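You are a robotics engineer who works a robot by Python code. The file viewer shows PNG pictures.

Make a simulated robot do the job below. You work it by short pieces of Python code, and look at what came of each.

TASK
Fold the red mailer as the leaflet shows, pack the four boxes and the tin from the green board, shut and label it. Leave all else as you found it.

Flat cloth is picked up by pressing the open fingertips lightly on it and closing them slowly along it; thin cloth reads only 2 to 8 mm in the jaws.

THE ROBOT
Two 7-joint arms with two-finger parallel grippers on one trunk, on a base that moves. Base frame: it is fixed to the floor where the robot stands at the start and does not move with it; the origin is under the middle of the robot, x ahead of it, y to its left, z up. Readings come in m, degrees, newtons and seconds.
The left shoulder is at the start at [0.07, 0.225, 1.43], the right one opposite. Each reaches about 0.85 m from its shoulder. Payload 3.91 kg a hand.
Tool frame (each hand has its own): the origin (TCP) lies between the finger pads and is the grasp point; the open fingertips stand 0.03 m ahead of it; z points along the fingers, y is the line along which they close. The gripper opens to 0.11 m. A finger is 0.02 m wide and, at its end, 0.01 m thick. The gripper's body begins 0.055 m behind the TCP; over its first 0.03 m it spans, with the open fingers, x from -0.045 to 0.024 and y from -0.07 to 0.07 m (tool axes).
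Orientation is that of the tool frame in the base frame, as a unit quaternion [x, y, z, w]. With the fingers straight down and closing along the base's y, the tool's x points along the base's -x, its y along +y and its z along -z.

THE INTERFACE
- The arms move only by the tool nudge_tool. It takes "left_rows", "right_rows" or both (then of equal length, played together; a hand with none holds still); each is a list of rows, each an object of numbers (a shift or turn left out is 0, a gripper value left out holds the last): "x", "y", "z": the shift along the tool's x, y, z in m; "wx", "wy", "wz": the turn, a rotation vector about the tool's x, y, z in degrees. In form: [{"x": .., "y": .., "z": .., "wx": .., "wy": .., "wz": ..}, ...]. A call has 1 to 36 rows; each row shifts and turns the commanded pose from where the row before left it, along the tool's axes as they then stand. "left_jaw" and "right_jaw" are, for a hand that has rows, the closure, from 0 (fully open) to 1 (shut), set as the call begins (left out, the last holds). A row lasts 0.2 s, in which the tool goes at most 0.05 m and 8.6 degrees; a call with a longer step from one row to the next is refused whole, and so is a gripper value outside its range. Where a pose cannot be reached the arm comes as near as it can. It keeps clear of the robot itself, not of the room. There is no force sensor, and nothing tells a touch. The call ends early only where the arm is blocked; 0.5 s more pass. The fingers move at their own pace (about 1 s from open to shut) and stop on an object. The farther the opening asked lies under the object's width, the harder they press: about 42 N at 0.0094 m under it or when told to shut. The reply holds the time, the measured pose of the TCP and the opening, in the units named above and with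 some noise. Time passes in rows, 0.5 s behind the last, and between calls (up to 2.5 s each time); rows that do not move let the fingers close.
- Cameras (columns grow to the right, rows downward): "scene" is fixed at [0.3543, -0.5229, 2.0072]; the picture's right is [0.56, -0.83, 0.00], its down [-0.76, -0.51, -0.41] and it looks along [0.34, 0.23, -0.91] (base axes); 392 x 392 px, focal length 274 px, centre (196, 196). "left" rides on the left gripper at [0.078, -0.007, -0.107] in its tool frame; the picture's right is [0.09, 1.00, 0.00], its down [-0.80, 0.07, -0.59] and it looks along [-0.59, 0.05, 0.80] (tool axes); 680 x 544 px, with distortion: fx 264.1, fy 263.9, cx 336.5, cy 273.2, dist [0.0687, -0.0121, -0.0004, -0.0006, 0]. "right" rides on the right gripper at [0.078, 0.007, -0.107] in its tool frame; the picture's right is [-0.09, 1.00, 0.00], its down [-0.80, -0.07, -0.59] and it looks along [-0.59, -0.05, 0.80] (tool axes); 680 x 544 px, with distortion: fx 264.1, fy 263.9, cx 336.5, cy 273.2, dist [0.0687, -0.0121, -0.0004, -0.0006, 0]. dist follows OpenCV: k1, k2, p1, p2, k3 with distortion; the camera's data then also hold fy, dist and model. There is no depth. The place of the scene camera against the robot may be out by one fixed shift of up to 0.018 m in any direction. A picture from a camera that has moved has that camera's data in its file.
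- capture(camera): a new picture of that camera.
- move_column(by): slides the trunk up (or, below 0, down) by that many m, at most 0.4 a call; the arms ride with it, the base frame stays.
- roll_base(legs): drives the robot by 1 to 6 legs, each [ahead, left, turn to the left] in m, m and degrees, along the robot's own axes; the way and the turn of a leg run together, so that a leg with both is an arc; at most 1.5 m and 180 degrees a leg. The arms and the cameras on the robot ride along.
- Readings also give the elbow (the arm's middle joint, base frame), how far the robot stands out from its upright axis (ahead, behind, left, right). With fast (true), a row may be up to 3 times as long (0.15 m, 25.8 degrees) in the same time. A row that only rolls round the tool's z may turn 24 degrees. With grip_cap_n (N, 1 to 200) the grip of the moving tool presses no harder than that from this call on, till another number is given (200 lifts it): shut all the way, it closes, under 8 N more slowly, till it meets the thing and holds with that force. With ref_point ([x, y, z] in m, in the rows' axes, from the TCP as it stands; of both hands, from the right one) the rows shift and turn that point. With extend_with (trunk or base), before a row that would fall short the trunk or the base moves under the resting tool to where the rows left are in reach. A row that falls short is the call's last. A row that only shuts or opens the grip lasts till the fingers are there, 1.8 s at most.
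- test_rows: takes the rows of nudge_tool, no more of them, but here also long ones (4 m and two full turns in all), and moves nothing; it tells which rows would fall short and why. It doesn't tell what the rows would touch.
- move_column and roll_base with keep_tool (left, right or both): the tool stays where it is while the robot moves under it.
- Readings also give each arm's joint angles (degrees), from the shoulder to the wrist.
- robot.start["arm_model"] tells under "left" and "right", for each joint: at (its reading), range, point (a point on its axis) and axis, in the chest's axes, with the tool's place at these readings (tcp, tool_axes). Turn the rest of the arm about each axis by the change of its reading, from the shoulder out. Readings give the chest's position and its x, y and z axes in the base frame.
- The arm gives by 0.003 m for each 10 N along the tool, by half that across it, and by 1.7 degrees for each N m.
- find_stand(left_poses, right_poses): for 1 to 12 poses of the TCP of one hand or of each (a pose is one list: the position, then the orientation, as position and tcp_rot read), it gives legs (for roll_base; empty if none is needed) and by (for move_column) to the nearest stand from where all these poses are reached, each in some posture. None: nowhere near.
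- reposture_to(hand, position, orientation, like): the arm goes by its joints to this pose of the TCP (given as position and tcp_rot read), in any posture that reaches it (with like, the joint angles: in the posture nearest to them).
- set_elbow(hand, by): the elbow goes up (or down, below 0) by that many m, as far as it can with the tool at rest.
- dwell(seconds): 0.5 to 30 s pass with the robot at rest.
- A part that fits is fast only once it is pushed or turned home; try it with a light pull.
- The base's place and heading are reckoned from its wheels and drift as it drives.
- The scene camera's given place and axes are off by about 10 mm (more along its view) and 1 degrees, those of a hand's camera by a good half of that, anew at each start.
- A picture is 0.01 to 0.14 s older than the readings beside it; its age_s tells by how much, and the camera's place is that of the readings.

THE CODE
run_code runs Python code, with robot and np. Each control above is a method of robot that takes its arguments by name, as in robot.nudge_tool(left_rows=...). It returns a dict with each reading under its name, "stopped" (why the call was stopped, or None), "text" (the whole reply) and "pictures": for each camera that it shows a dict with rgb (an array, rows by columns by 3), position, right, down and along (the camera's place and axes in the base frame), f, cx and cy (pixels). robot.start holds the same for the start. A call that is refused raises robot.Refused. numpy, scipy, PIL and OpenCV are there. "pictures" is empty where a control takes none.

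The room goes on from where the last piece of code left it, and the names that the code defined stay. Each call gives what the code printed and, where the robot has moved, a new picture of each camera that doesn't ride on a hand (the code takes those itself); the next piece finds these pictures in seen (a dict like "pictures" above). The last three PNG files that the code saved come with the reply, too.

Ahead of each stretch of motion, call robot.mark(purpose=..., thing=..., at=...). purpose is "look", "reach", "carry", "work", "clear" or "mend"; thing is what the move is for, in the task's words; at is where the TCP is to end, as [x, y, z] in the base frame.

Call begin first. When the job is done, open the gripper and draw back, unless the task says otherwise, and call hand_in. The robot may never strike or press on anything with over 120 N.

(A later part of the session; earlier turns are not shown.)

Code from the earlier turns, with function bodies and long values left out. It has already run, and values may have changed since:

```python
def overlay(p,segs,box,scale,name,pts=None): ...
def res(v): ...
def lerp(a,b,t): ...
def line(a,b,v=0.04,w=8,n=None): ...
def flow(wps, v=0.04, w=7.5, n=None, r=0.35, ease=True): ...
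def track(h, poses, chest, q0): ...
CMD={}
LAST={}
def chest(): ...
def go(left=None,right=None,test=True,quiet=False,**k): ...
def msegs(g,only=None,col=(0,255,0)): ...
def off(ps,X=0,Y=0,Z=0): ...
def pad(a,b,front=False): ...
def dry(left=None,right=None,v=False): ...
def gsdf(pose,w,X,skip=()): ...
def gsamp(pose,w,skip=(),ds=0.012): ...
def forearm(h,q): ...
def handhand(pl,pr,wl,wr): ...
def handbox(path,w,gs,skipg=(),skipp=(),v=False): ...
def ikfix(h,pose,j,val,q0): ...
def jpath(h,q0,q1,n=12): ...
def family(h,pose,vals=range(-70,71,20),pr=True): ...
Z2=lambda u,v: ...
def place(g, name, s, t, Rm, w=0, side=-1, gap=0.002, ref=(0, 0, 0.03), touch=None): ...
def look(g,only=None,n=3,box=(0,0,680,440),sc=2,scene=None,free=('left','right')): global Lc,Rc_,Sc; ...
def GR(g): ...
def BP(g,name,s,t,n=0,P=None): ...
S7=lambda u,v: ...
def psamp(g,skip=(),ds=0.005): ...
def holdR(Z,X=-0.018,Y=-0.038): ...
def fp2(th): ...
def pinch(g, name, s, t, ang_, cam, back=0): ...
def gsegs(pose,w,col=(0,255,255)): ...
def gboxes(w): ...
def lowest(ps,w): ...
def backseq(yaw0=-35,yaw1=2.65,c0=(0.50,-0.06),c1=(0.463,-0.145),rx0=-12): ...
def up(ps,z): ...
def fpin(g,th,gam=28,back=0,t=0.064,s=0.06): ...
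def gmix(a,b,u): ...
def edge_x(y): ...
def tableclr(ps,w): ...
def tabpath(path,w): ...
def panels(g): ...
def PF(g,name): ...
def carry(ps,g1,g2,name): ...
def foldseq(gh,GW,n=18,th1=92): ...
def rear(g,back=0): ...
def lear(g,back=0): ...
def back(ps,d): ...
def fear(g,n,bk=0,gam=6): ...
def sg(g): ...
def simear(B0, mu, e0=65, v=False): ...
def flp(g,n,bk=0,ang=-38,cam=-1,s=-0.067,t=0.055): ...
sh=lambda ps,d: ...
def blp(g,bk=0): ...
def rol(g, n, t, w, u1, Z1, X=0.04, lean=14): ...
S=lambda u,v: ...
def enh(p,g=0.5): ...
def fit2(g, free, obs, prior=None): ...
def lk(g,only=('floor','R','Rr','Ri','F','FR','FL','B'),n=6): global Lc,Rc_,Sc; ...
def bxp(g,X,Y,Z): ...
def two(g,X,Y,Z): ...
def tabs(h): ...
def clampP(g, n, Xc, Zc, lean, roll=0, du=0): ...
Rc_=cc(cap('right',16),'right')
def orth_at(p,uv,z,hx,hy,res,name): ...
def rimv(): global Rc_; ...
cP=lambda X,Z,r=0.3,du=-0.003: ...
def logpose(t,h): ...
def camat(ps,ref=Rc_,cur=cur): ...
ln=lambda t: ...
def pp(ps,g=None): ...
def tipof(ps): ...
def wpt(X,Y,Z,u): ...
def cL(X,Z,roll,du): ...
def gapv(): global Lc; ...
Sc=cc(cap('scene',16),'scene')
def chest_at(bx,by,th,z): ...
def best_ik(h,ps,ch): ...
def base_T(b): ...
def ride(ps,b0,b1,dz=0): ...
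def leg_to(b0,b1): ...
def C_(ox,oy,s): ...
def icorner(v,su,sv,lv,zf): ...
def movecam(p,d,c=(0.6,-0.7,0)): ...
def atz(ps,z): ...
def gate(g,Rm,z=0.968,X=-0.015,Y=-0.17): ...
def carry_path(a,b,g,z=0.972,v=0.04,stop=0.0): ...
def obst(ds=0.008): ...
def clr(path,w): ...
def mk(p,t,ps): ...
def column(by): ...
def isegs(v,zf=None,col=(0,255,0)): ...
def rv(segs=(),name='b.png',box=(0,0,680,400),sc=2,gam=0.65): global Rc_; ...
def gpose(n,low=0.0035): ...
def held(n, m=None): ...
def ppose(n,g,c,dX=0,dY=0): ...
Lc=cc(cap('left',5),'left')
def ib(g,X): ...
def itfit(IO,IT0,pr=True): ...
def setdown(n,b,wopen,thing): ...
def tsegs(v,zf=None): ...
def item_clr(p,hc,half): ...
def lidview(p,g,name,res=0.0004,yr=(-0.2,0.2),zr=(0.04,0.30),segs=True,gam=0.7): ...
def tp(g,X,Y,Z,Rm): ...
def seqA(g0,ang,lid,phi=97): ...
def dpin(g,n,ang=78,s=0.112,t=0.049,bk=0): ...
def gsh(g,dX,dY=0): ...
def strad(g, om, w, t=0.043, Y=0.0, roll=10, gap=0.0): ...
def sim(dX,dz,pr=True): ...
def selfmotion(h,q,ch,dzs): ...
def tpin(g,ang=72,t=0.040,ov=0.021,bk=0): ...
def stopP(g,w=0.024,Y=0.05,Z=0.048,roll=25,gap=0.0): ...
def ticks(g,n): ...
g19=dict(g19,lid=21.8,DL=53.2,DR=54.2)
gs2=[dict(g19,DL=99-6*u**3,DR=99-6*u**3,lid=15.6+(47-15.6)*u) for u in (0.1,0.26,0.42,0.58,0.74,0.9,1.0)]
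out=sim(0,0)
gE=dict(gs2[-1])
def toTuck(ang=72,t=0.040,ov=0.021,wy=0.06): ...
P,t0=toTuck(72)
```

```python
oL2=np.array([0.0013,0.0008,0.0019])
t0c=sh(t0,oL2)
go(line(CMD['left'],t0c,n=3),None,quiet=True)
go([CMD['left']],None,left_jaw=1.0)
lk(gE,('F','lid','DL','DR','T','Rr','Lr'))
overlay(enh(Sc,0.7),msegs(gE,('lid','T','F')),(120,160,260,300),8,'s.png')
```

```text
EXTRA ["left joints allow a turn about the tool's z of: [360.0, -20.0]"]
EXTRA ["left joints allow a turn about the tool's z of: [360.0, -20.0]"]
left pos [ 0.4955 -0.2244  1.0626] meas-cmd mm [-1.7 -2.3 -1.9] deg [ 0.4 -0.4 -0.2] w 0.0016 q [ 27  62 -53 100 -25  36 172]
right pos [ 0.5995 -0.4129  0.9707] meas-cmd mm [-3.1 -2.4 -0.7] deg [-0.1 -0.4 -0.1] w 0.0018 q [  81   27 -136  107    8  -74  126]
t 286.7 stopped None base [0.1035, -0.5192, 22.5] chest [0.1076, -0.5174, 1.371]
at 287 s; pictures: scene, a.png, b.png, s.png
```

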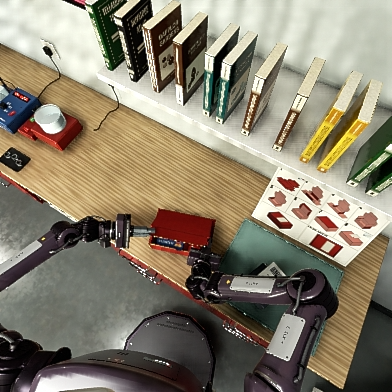

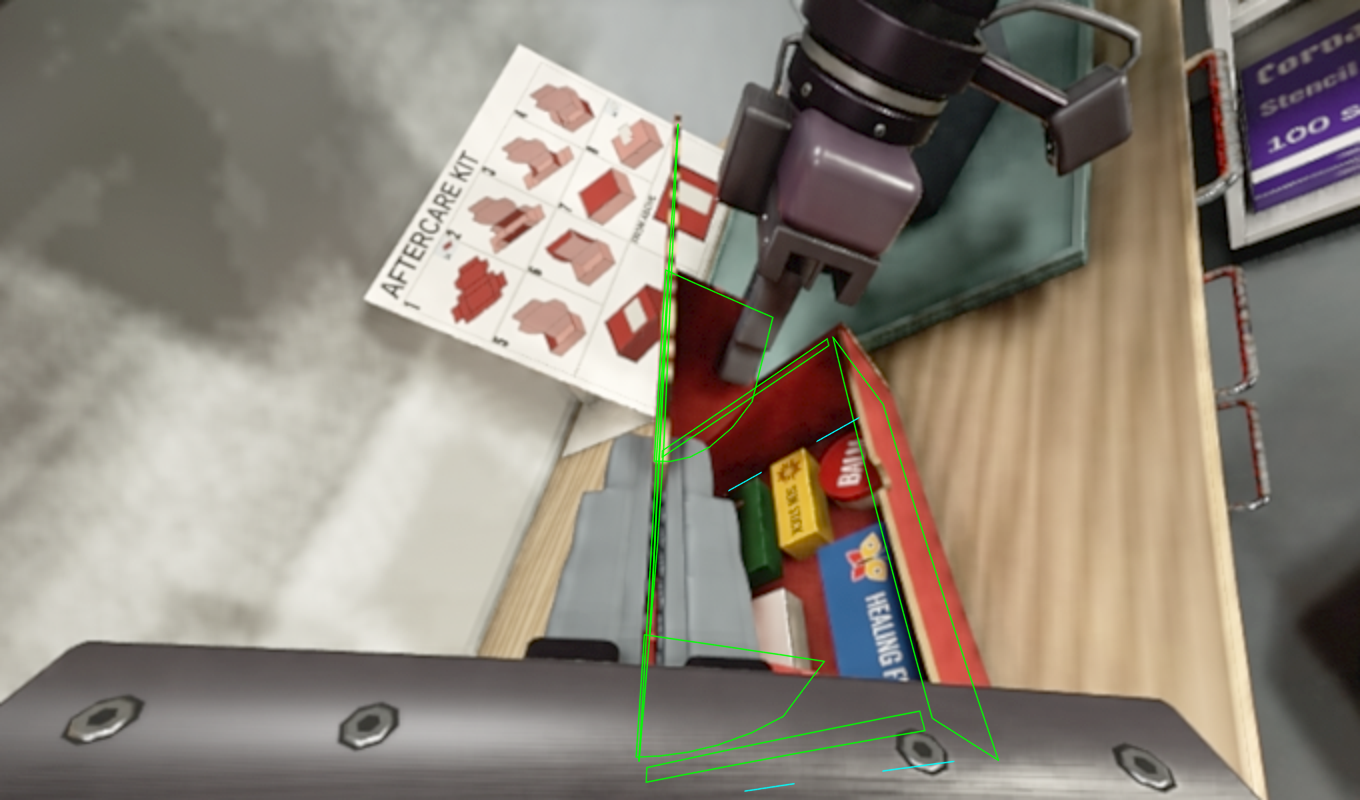

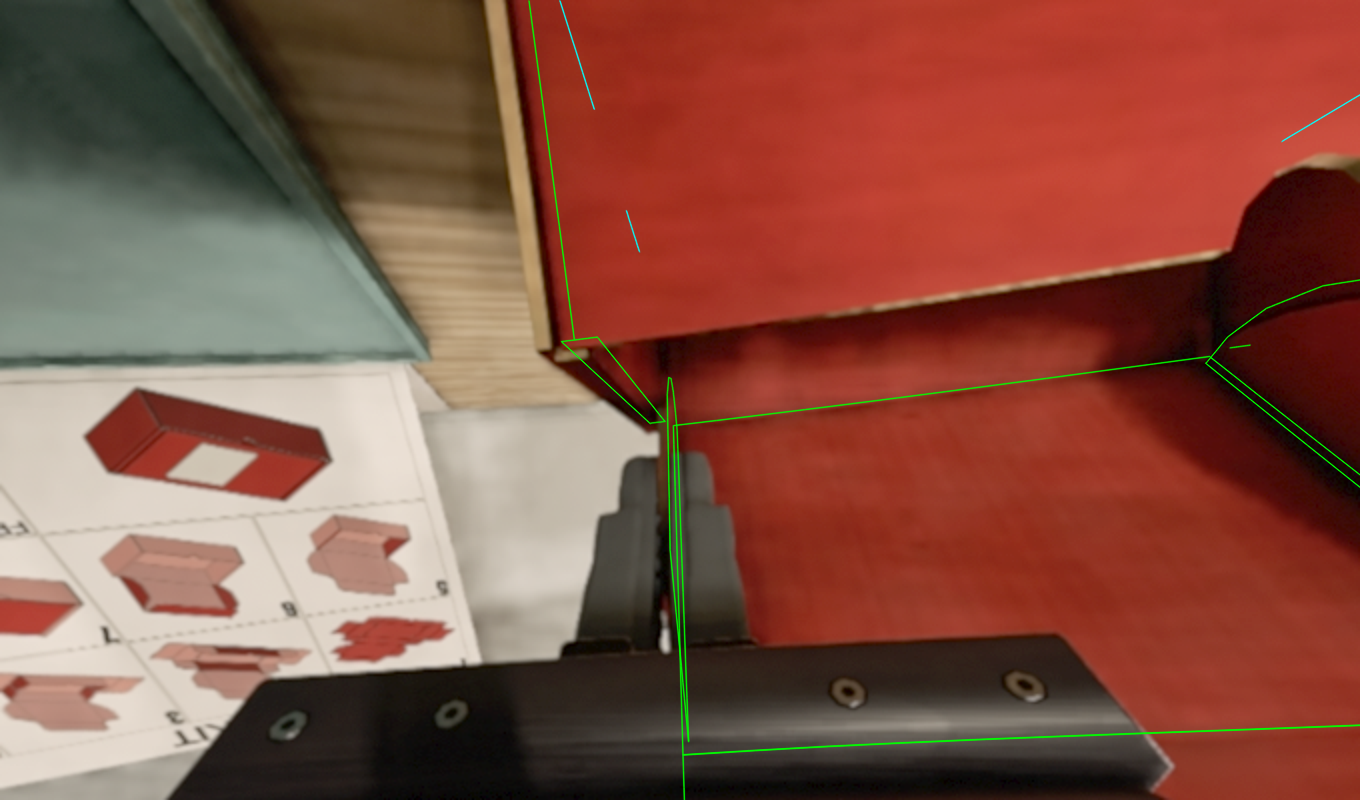

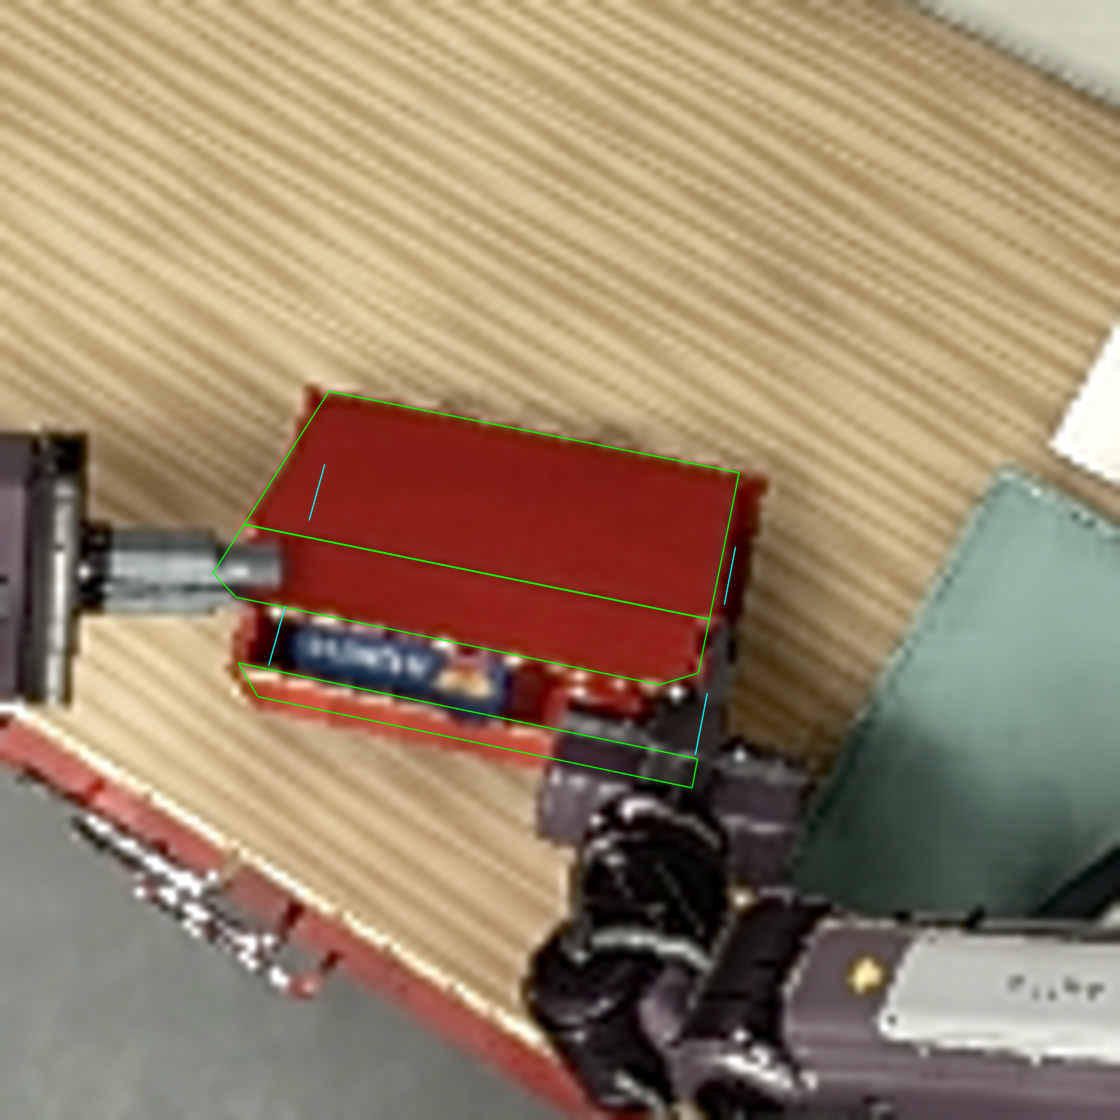

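```python
Rs=out[1]
for i,a in enumerate(Rs):
    if i>=22: print(i,pp(a,g19))
```

```text
22 tcp [-0.037 -0.105  0.117] tip [-0.013 -0.105  0.099] z [ 0.81 -0.01 -0.58] x [-0.58  0.04 -0.81] y [0.03 1.   0.03]
23 tcp [-0.041 -0.106  0.108] tip [-0.015 -0.106  0.092] z [ 0.86 -0.   -0.52] x [-0.51  0.02 -0.86] y [0.01 1.   0.01]
24 tcp [-0.058 -0.106  0.118] tip [-0.032 -0.106  0.103] z [ 0.86 -0.   -0.52] x [-0.51  0.02 -0.86] y [0.01 1.   0.01]
25 tcp [-0.082 -0.105  0.138] tip [-0.056 -0.105  0.123] z [ 0.85  0.01 -0.52] x [-0.52 -0.03 -0.85] y [-0.03  1.   -0.01]
26 tcp [-0.085 -0.103  0.156] tip [-0.061 -0.101  0.139] z [ 0.83  0.06 -0.55] x [-0.54 -0.14 -0.83] y [-0.13  0.99 -0.08]
27 tcp [-0.085 -0.101  0.171] tip [-0.061 -0.098  0.153] z [ 0.81  0.1  -0.58] x [-0.54 -0.25 -0.8 ] y [-0.23  0.96 -0.15]
28 tcp [-0.084 -0.099  0.185] tip [-0.06  -0.095  0.167] z [ 0.78  0.14 -0.61] x [-0.53 -0.36 -0.77] y [-0.32  0.92 -0.21]
29 tcp [-0.082 -0.097  0.199] tip [-0.06  -0.092  0.18 ] z [ 0.75  0.17 -0.64] x [-0.51 -0.46 -0.72] y [-0.42  0.87 -0.26]
30 tcp [-0.081 -0.094  0.212] tip [-0.06  -0.088  0.191] z [ 0.71  0.2  -0.68] x [-0.48 -0.56 -0.67] y [-0.51  0.8  -0.3 ]
31 tcp [-0.08  -0.088  0.221] tip [-0.059 -0.082  0.2  ] z [ 0.67  0.22 -0.71] x [-0.44 -0.65 -0.62] y [-0.6   0.73 -0.34]
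32 tcp [-0.078 -0.08   0.227] tip [-0.059 -0.073  0.204] z [ 0.63  0.23 -0.74] x [-0.39 -0.74 -0.55] y [-0.67  0.64 -0.37]
33 tcp [-0.077 -0.069  0.229] tip [-0.059 -0.062  0.206] z [ 0.58  0.23 -0.78] x [-0.33 -0.81 -0.49] y [-0.74  0.54 -0.4 ]
34 tcp [-0.075 -0.056  0.229] tip [-0.059 -0.049  0.204] z [ 0.54  0.23 -0.81] x [-0.26 -0.87 -0.42] y [-0.8   0.44 -0.41]
35 tcp [-0.073 -0.043  0.228] tip [-0.059 -0.036  0.203] z [ 0.49  0.23 -0.84] x [-0.18 -0.92 -0.35] y [-0.85  0.32 -0.41]
36 tcp [-0.072 -0.029  0.227] tip [-0.058 -0.023  0.201] z [ 0.45  0.21 -0.87] x [-0.09 -0.95 -0.28] y [-0.89  0.21 -0.41]
37 tcp [-0.07  -0.016  0.224] tip [-0.058 -0.01   0.198] z [ 0.4   0.19 -0.89] x [-0.01 -0.98 -0.21] y [-0.92  0.09 -0.39]
38 tcp [-0.063 -0.003  0.21 ] tip [-0.052  0.002  0.183] z [ 0.37  0.17 -0.91] x [ 0.07 -0.98 -0.16] y [-0.93 -0.   -0.37]
39 tcp [-0.058 -0.001  0.198] tip [-0.047  0.005  0.171] z [ 0.37  0.17 -0.91] x [ 0.07 -0.98 -0.16] y [-0.93 -0.   -0.37]
40 tcp [-0.059 -0.001  0.189] tip [-0.045  0.005  0.163] z [ 0.46  0.17 -0.87] x [ 0.08 -0.98 -0.15] y [-0.88 -0.   -0.47]
41 tcp [-0.057 -0.001  0.181] tip [-0.04   0.005  0.156] z [ 0.55  0.17 -0.82] x [ 0.1  -0.98 -0.14] y [-0.83 -0.   -0.56]
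42 tcp [-0.053 -0.001  0.174] tip [-0.034  0.005  0.151] z [ 0.63  0.17 -0.75] x [ 0.11 -0.98 -0.13] y [-0.77  0.   -0.64]
43 tcp [-0.05  -0.001  0.171] tip [-0.03   0.005  0.149] z [ 0.67  0.17 -0.72] x [ 0.12 -0.98 -0.13] y [-0.73  0.   -0.68]
44 tcp [-0.057 -0.001  0.153] tip [-0.037  0.005  0.131] z [ 0.67  0.17 -0.72] x [ 0.12 -0.98 -0.13] y [-0.73  0.   -0.68]
45 tcp [-0.062 -0.001  0.134] tip [-0.042  0.005  0.112] z [ 0.67  0.17 -0.72] x [ 0.12 -0.98 -0.13] y [-0.73  0.   -0.68]
46 tcp [-0.064 -0.001  0.117] tip [-0.044  0.005  0.095] z [ 0.67  0.17 -0.72] x [ 0.12 -0.98 -0.13] y [-0.73  0.   -0.68]
at 287 s; pictures: none, as the robot has not moved
```

```python
Yg=GR(gE)[:,1]; Xg=GR(gE)[:,0]; Zg=np.array([0,0,1.])
e=CMD['right']; a=back(e,0.06)
s55=strad(dict(gE,T=55),112,0.06,Y=0.0)
hov=back(s55,0.035)
Ra=line(e,a,n=2)
m1=sh(lerp(a,hov,0.2),-0.035*Yg-0.03*Xg+0.005*Zg)
m2=sh(lerp(a,hov,0.6),-0.04*Yg-0.03*Xg+0.04*Zg)
Rb=flow([a,m1,m2,hov],v=0.04,w=8,r=0.45)
n=len(Rb); print(n)
ths=np.r_[0,0,np.linspace(0,85,n-1)[1:]]
Lb=[sh(tpin(dict(gE,T=th)),oL2) for th in ths]
gsb=[dict(gE,T=th) for th in ths]
handbox(Ra,0.024,gE,skipp=('DR',))
handbox(Rb,0.06,gsb,v=True)
handbox(Lb,0.002,gsb,skipp=('T',))
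L_=[CMD['left']]*2+Lb; R_=Ra+Rb
handhand(L_,R_,0.002,0.06)
dry(L_,R_)
print(ths.round(0))
```

```text
13
box (0.017, 0, 'body', 'T') table (0.086, 0, 'cam')
   (0.036, 0, 'tip', 'DR', 0.11, 'cam')
   (0.046, 1, 'tip', 'DR', 0.125, 'cam')
   (0.04, 2, 'tip', 'T', 0.144, 'cam')
   (0.024, 3, 'tip', 'T', 0.162, 'cam')
   (0.015, 4, 'tip', 'T', 0.177, 'fin')
   (0.015, 5, 'tip', 'T', 0.19, 'fin')
   (0.024, 6, 'tip', 'T', 0.2, 'fin')
   (0.033, 7, 'tip', 'T', 0.206, 'fin')
   (0.042, 8, 'tip', 'T', 0.21, 'fin')
   (0.047, 9, 'tip', 'T', 0.211, 'fin')
   (0.05, 10, 'tip', 'lid', 0.211, 'fin')
   (0.048, 11, 'tip', 'lid', 0.211, 'fin')
   (0.047, 12, 'tip', 'T', 0.212, 'fin')
box (0.015, 4, 'tip', 'T') table (0.11, 0, 'cam')
box (0.008, 12, 'tip', 'DL') table (0.061, 12, 'wrist')
hands (np.float64(0.088), 14, 'tip', 'tip')
every row is in reach
left 15 end [ 26.  46. -68.  73.   7.  66.  97.   0.] min [ 21.  46. -68.  73. -26.  36.  97.   0.] max [ 27.  61. -52.  99.   7.  66. 172.   0.]
right 15 end [ 101.   20. -108.  108.  -62.  -16.   84.    0.] min [  83.   20. -143.  108.  -62.  -81.   84.    0.] max [ 101.   45. -108.  132.    8.  -16.  126.    0.]
[ 0.  0.  8. 15. 23. 31. 39. 46. 54. 62. 70. 77. 85.]
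at 287 s; pictures: scene
```

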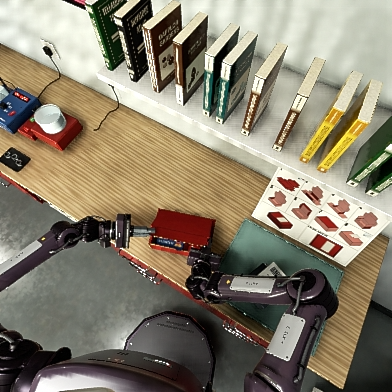

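```python
Rc2=line(hov,s55,n=3)
Rf=[strad(dict(gE,T=T),om,0.06) for T,om in zip(np.linspace(55,108,6)[1:],np.linspace(112,133,6)[1:])]
Rl=[strad(dict(gE,T=108,lid=l),133,0.06) for l in (54,61,68)]
q=track('right',Ra+Rb+Rc2+Rf+Rl,chest(),LAST['right_joint angles']); print(q.round(0))
for ps,g in zip([s55]+Rf+Rl,[dict(gE,T=55)]+[dict(gE,T=T) for T in np.linspace(55,108,6)[1:]]+[dict(gE,T=108,lid=l) for l in (54,61,68)]):
    X,N=psamp(g); 
    d1=gsdf(ps,0.06,X[N=='lid']); d2=gsdf(ps,0.06,X[N=='T']); d3=gsdf(ps,0.06,X[N=='F'])
    tipT=ib(g,BP(g,'T',0,0.06,-0.0027))
    print(round(g['lid']),round(g['T']),'lid',round(d1[0],4),d1[1],'T',round(d2[0],4),d2[1],'F',round(d3[0],4),'tuck tip',tipT.round(4))
```

```text
[[  83.   28. -136.  113.    7.  -77.  125.    0.]
 [  85.   29. -138.  118.    8.  -81.  126.    0.]
 [  88.   30. -140.  121.    7.  -79.  124.    0.]
 [  93.   31. -143.  125.    4.  -76.  121.    0.]
 [  96.   35. -142.  129.   -1.  -71.  116.    0.]
 [  95.   41. -135.  131.  -11.  -67.  111.    0.]
 [  92.   45. -125.  132.  -26.  -62.  109.    0.]
 [  91.   45. -116.  132.  -40.  -56.  111.    0.]
 [  93.   43. -113.  131.  -48.  -49.  111.    0.]
 [  96.   40. -111.  129.  -53.  -42.  108.    0.]
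 [  97.   36. -109.  126.  -56.  -36.  104.    0.]
 [  99.   32. -109.  121.  -58.  -30.   99.    0.]
 [ 100.   27. -108.  116.  -60.  -24.   93.    0.]
 [ 100.   22. -108.  111.  -61.  -18.   87.    0.]
 [ 101.   20. -108.  108.  -62.  -16.   84.    0.]
 [  99.   19. -109.  107.  -61.  -17.   83.    0.]
 [  98.   19. -110.  105.  -59.  -18.   82.    0.]
 [  97.   18. -110.  103.  -58.  -18.   81.    0.]
 [  97.   18. -112.  105.  -56.  -24.   81.    0.]
 [  96.   17. -114.  106.  -54.  -30.   82.    0.]
 [  95.   17. -116.  107.  -52.  -36.   81.    0.]
 [  95.   16. -118.  108.  -50.  -42.   81.    0.]
 [  94.   15. -120.  108.  -47.  -47.   80.    0.]
 [  93.   14. -122.  107.  -45.  -49.   79.    0.]
 [  91.   13. -124.  106.  -42.  -50.   78.    0.]
 [  90.   12. -126.  104.  -39.  -51.   77.    0.]]
47 55 lid 0.021 tip T 0.0007 tip F 0.0896 tuck tip [[-0.0911  0.      0.1552]]
47 66 lid 0.0187 tip T 0.0016 tip F 0.0812 tuck tip [[-0.088   0.      0.1446]]
47 76 lid 0.0176 tip T 0.0023 tip F 0.0733 tuck tip [[-0.083  -0.      0.1347]]
47 87 lid 0.0171 tip T 0.0025 tip F 0.0664 tuck tip [[-0.0762  0.      0.1259]]
47 97 lid 0.0181 tip T 0.0027 tip F 0.061 tuck tip [[-0.068  -0.      0.1184]]
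47 108 lid 0.0201 tip T 0.0029 tip F 0.0579 tuck tip [[-0.0586  0.      0.1127]]
54 108 lid 0.0191 tip T 0.003 tip F 0.0411 tuck tip [[-0.0631  0.      0.0961]]
61 108 lid 0.0173 tip T 0.0031 tip F 0.0241 tuck tip [[-0.0656  0.      0.0792]]
68 108 lid 0.0147 tip T 0.0031 tip F 0.0072 tuck tip [[-0.066  0.     0.062]]
at 287 s; pictures: none, as the robot has not moved
```

```python
mk('work','red mailer tuck flap',Lb[-1])
go(None,[CMD['right']],right_jaw=0.78,quiet=True)
go(L_,R_)
g85=dict(gE,T=85)
lk(g85,('F','lid','DL','DR','T','Rr','Lr'))
overlay(enh(Sc,0.7),msegs(g85,('lid','T','F')),(120,160,260,300),8,'s.png')
```

```text
EXTRA ["right joints allow a turn about the tool's z of: [180.0, -360.0]"]
EXTRA ["left joints allow a turn about the tool's z of: [320.0, -140.0]", "right joints allow a turn about the tool's z of: [90.0, -280.0]"]
left pos [ 0.4938 -0.2223  0.9955] meas-cmd mm [-2.9  0.  -2.5] deg [ 0.1  0.1 -0.5] w 0.0016 q [ 26  47 -67  74   5  65  95]
right pos [ 0.5344 -0.3341  1.0912] meas-cmd mm [-3.3 -1.6 -1.4] deg [ 0.1 -0.4 -0.2] w 0.0242 q [ 104   19 -111  110  -60  -15   88]
t 291.0 stopped None base [0.1035, -0.5192, 22.5] chest [0.1073, -0.5167, 1.3694]
at 291 s; pictures: scene, a.png, b.png, s.png
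```

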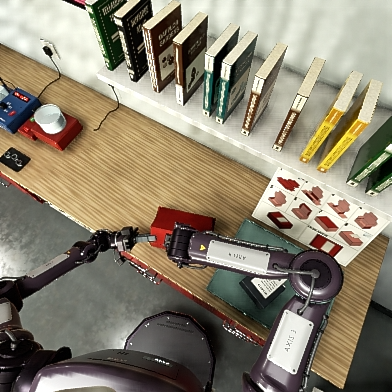

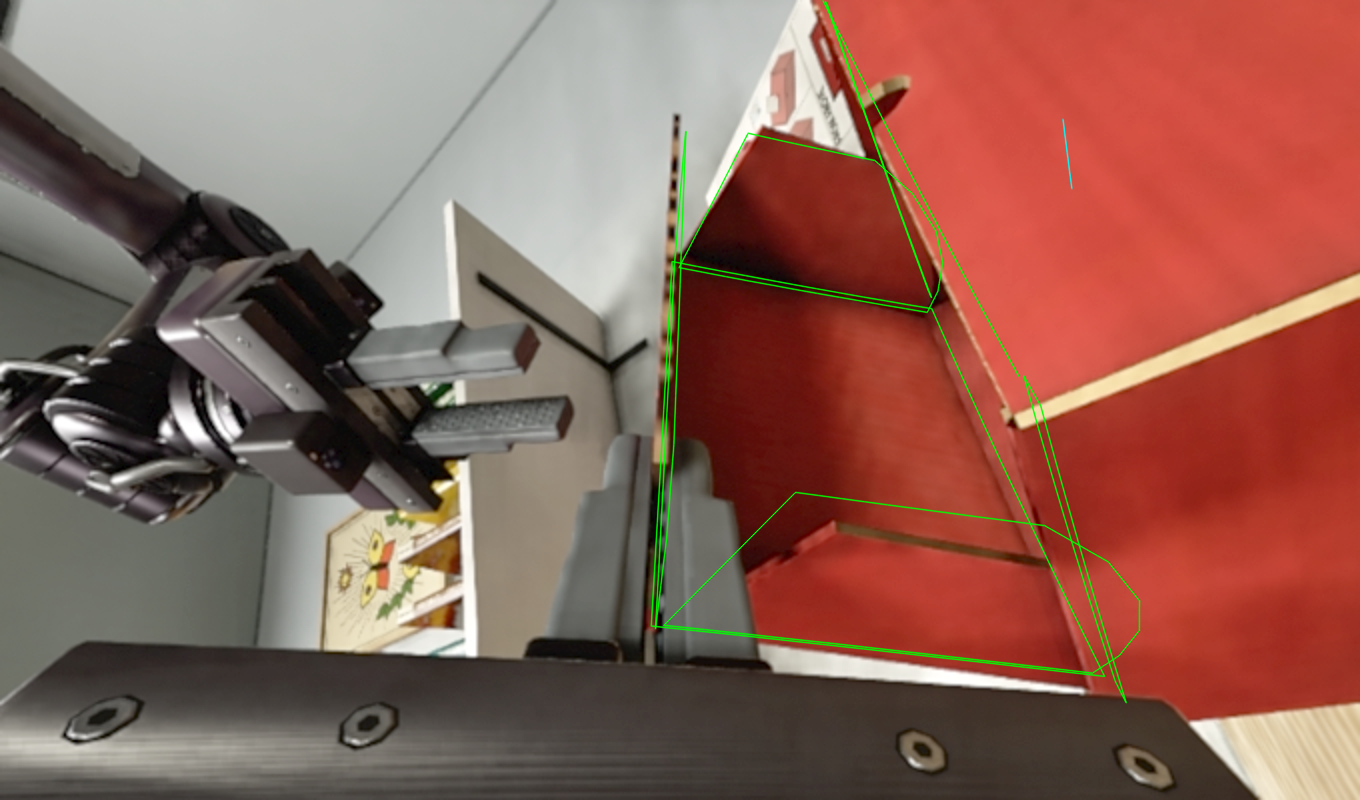

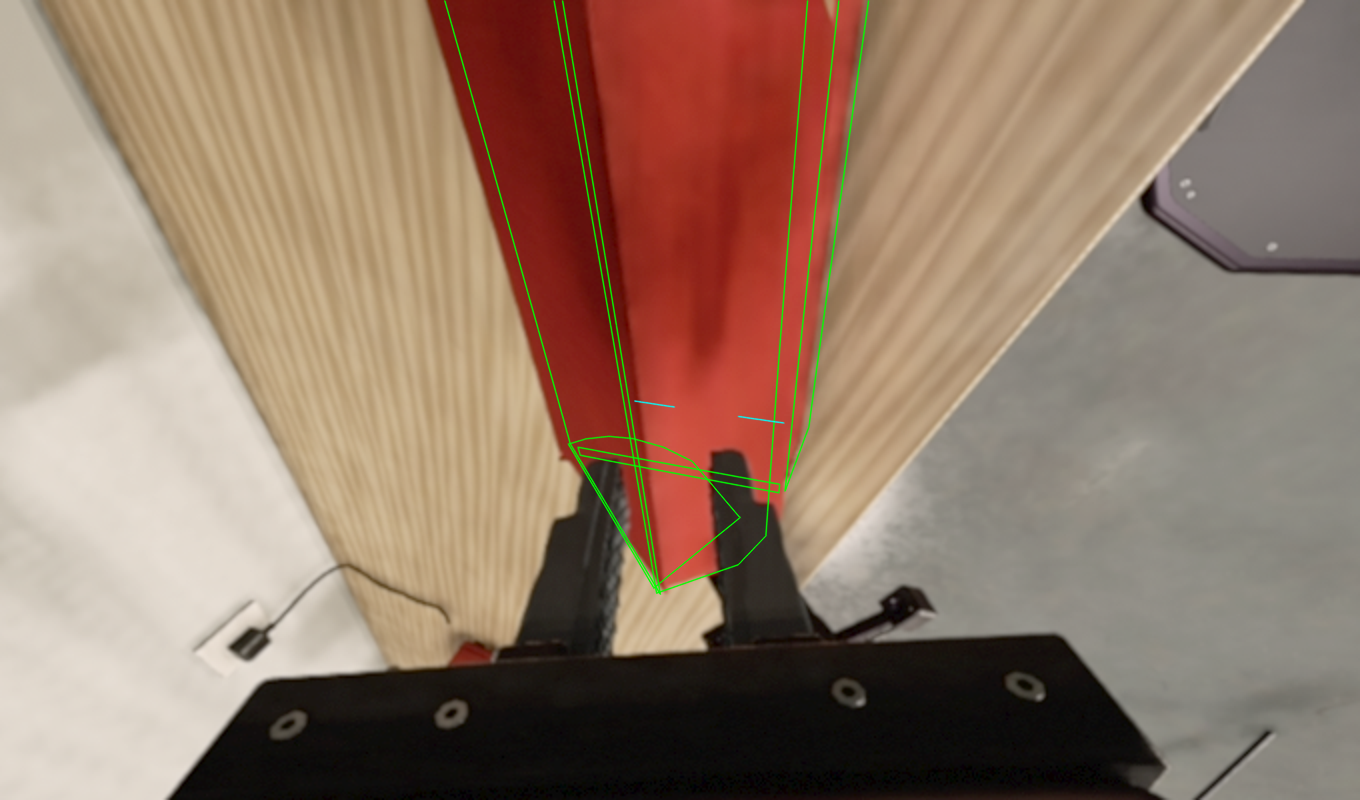

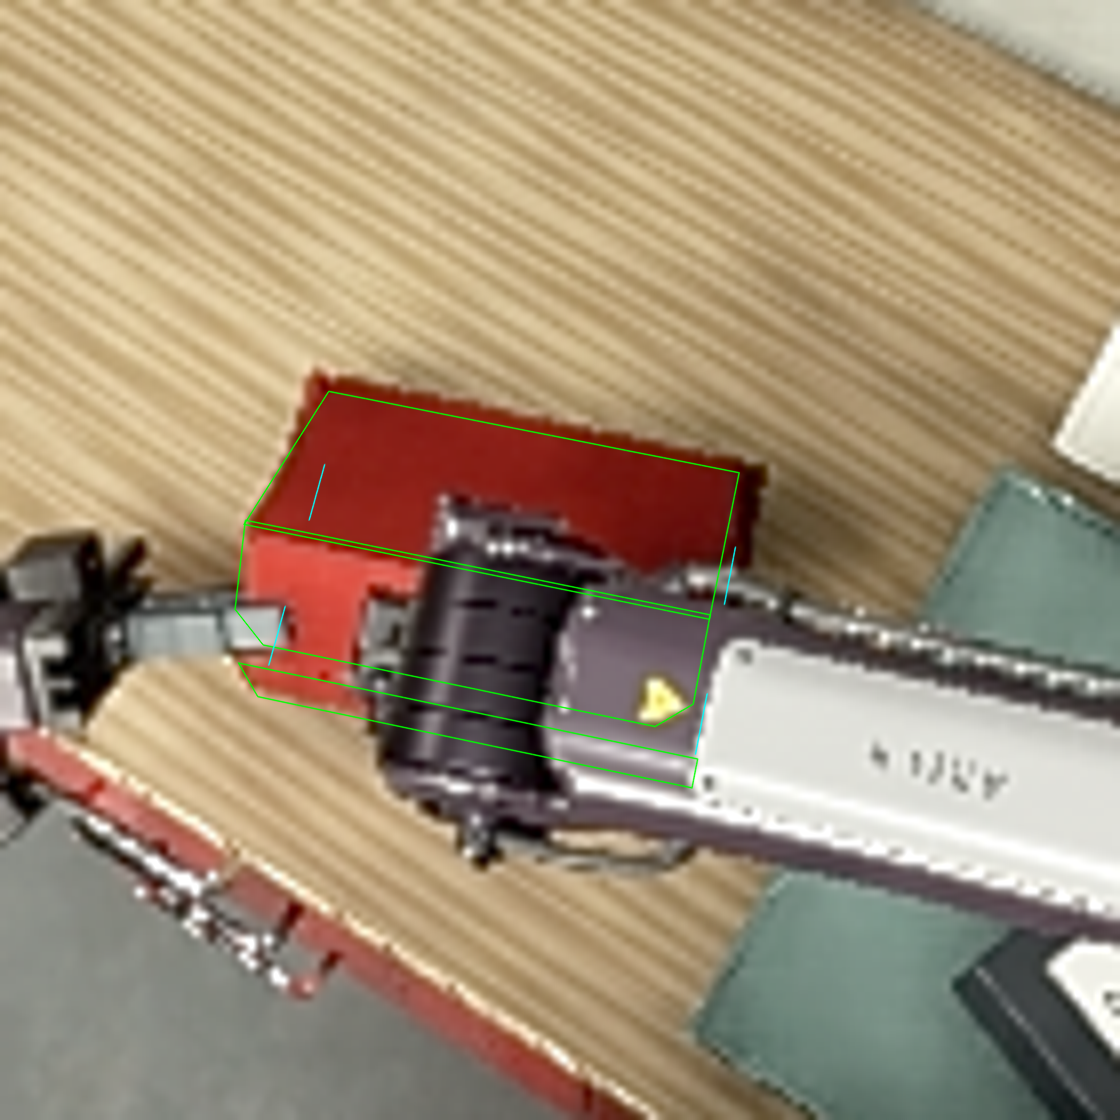

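```python
g55=dict(gE,T=55)
s55g=strad(g55,112,0.06,Y=0.0,gap=0.007)
oR2=np.array([0.003,0.0016,0.0014])
Lc2=[sh(tpin(dict(gE,T=th)),oL2) for th in (78,70,62,55)]
Rc2=[CMD['right']]+line(CMD['right'],sh(s55g,oR2),n=3)
mk('reach','red mailer tuck flap',s55g)
go(Lc2,Rc2,right_jaw=1-0.06/0.11)
lk(g55,('F','lid','DL','DR','T','Rr','Lr'))
overlay(enh(Rc_,0.6),msegs(g55,('F','lid','DL','T','Rr','Lr')),(0,0,680,400),2,'b.png')
overlay(enh(Sc,0.7),msegs(g55,('lid','T','F')),(120,160,260,300),8,'s.png')
```

```text
EXTRA ["left joints allow a turn about the tool's z of: [330.0, -100.0]", "right joints allow a turn about the tool's z of: [100.0, -280.0]"]
left pos [ 0.4835 -0.2307  1.0186] meas-cmd mm [-2.5 -4.  -2.1] deg [ 0.1 -0.1  0.2] w 0.0016 q [ 20  56 -60  90  -2  50 120]
right pos [ 0.5452 -0.3233  1.0674] meas-cmd mm [-3.8 -2.3 -1.5] deg [-0.  -0.4 -0.2] w 0.0601 q [ 101   17 -113  105  -57  -17   84]
t 292.4 stopped None base [0.1035, -0.5192, 22.5] chest [0.1076, -0.5181, 1.3711]
at 292 s; pictures: scene, a.png, b.png, s.png
```

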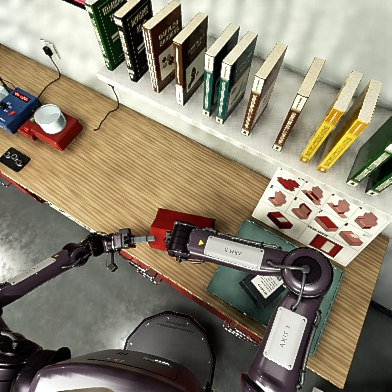

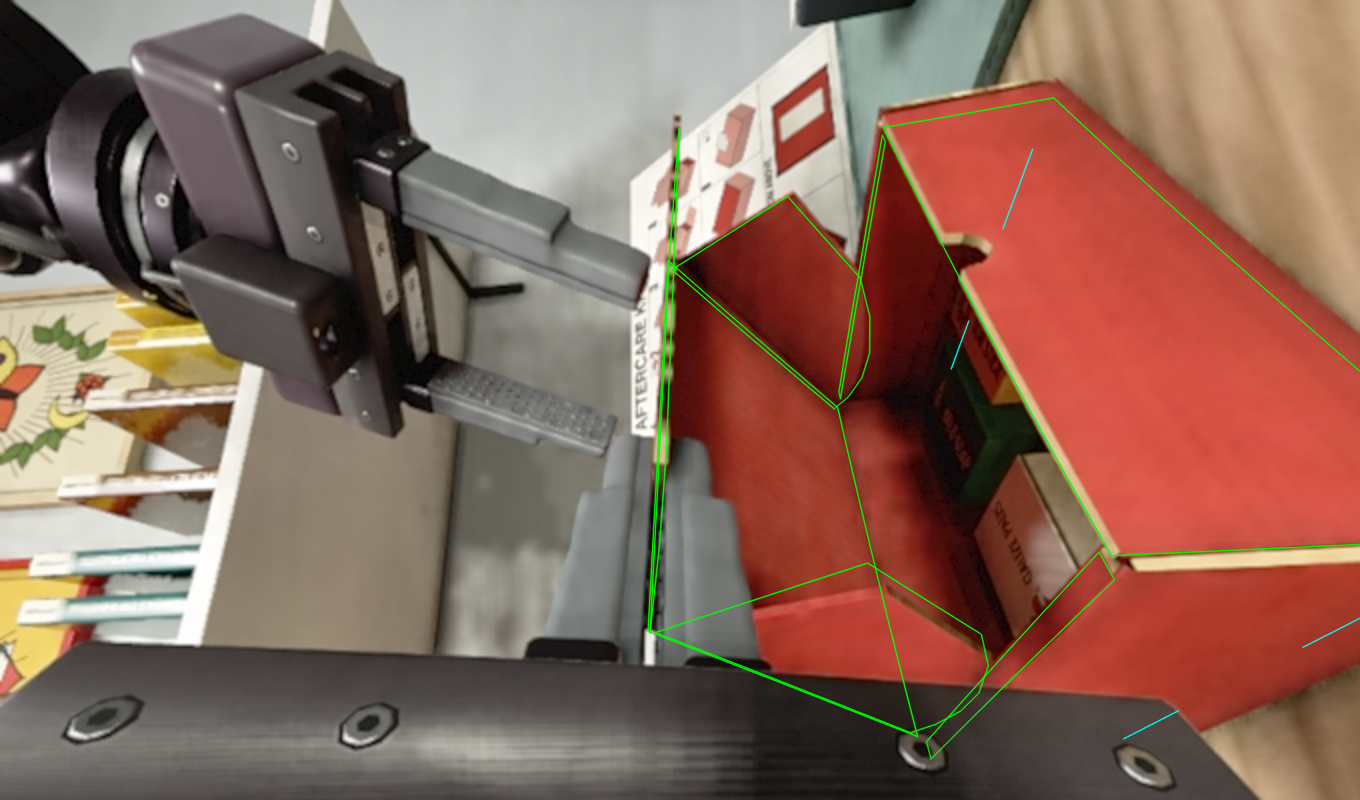

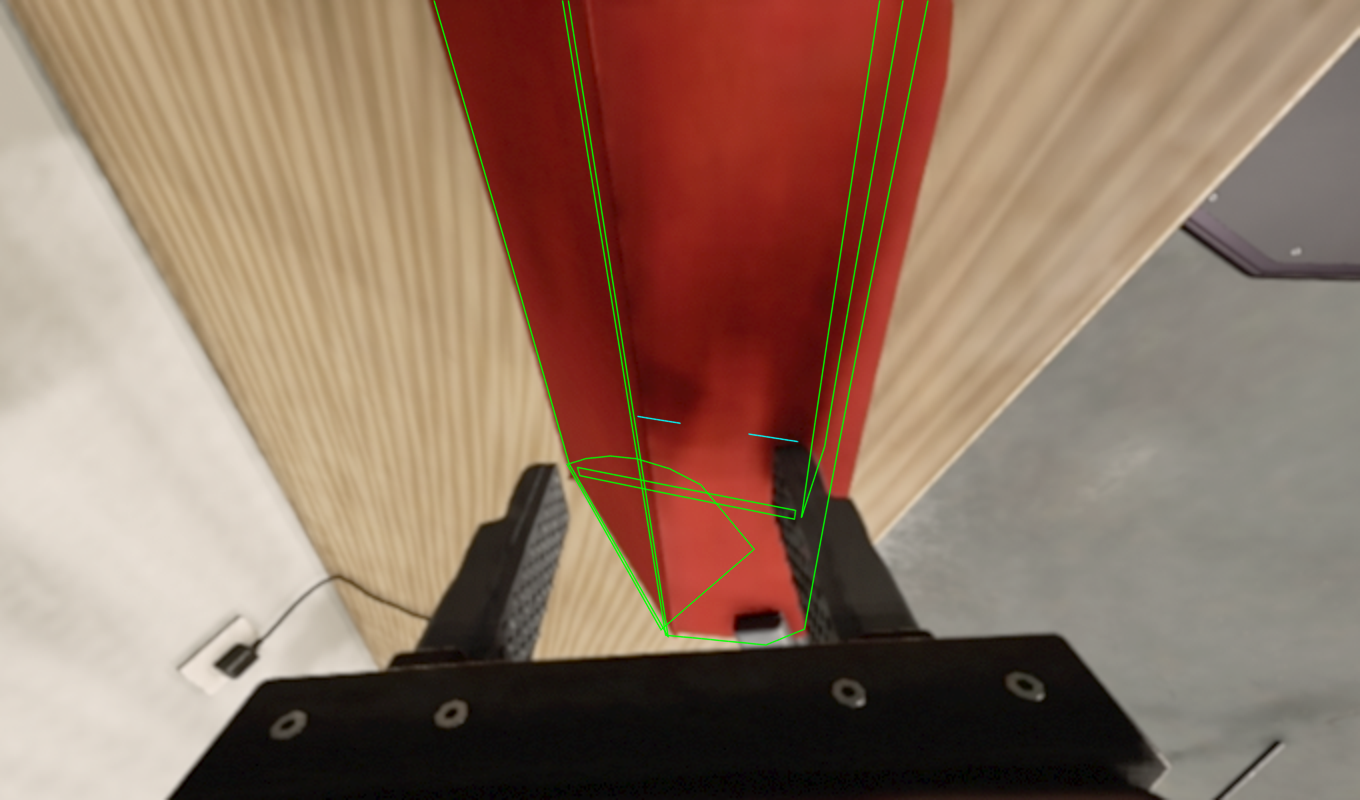

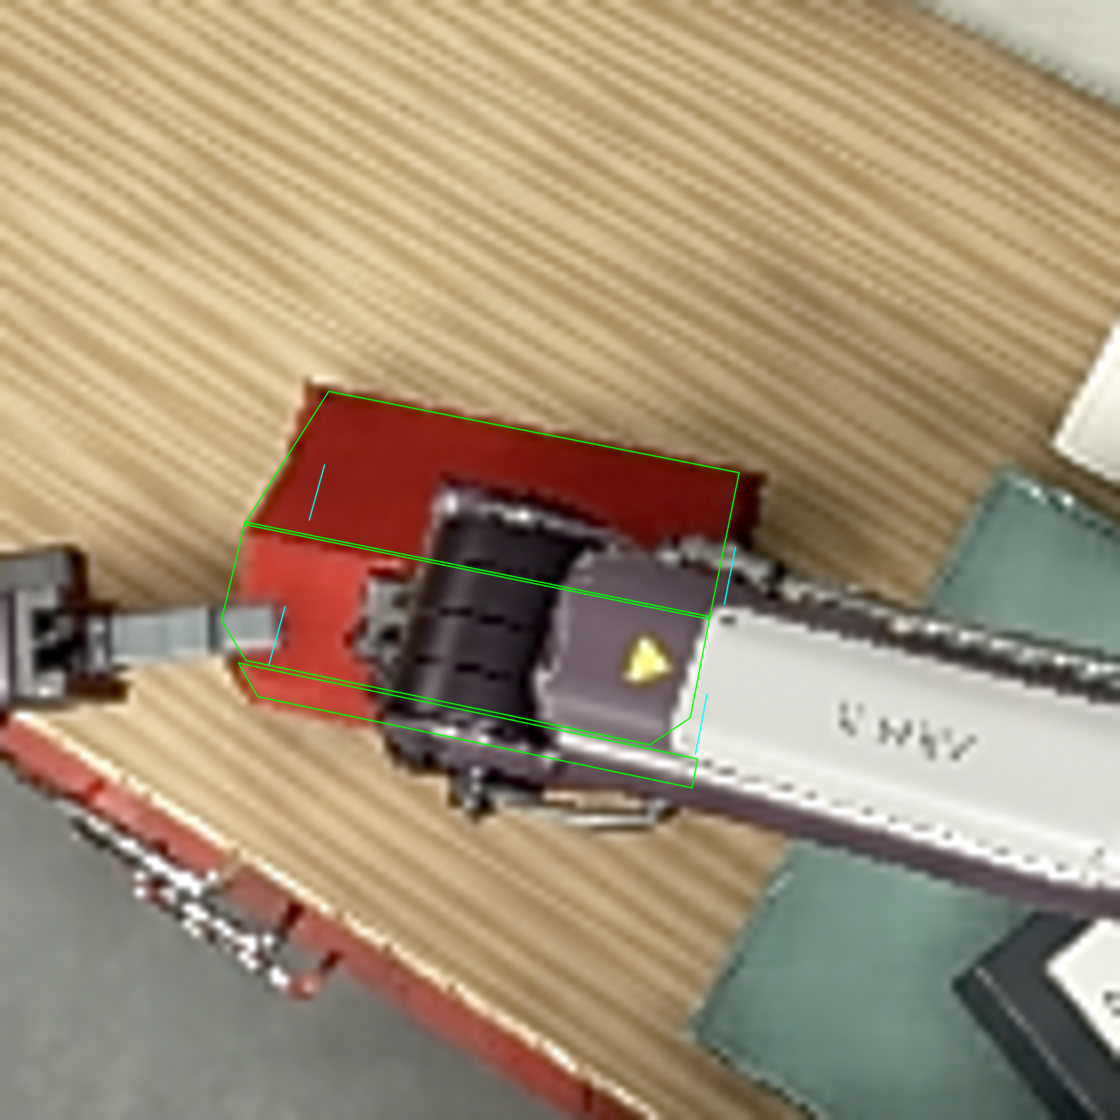

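```python
L55,R55,S55=Lc,Rc_,Sc
overlay(enh(L55,0.6),[],(290,20,490,220),6,'a.png')
overlay(enh(L55,0.6),[],(480,200,680,380),6,'b.png')
overlay(enh(R55,0.6),[],(170,0,510,340),3.5,'s.png')
```

```text
at 292 s; pictures: a.png, b.png, s.png
```

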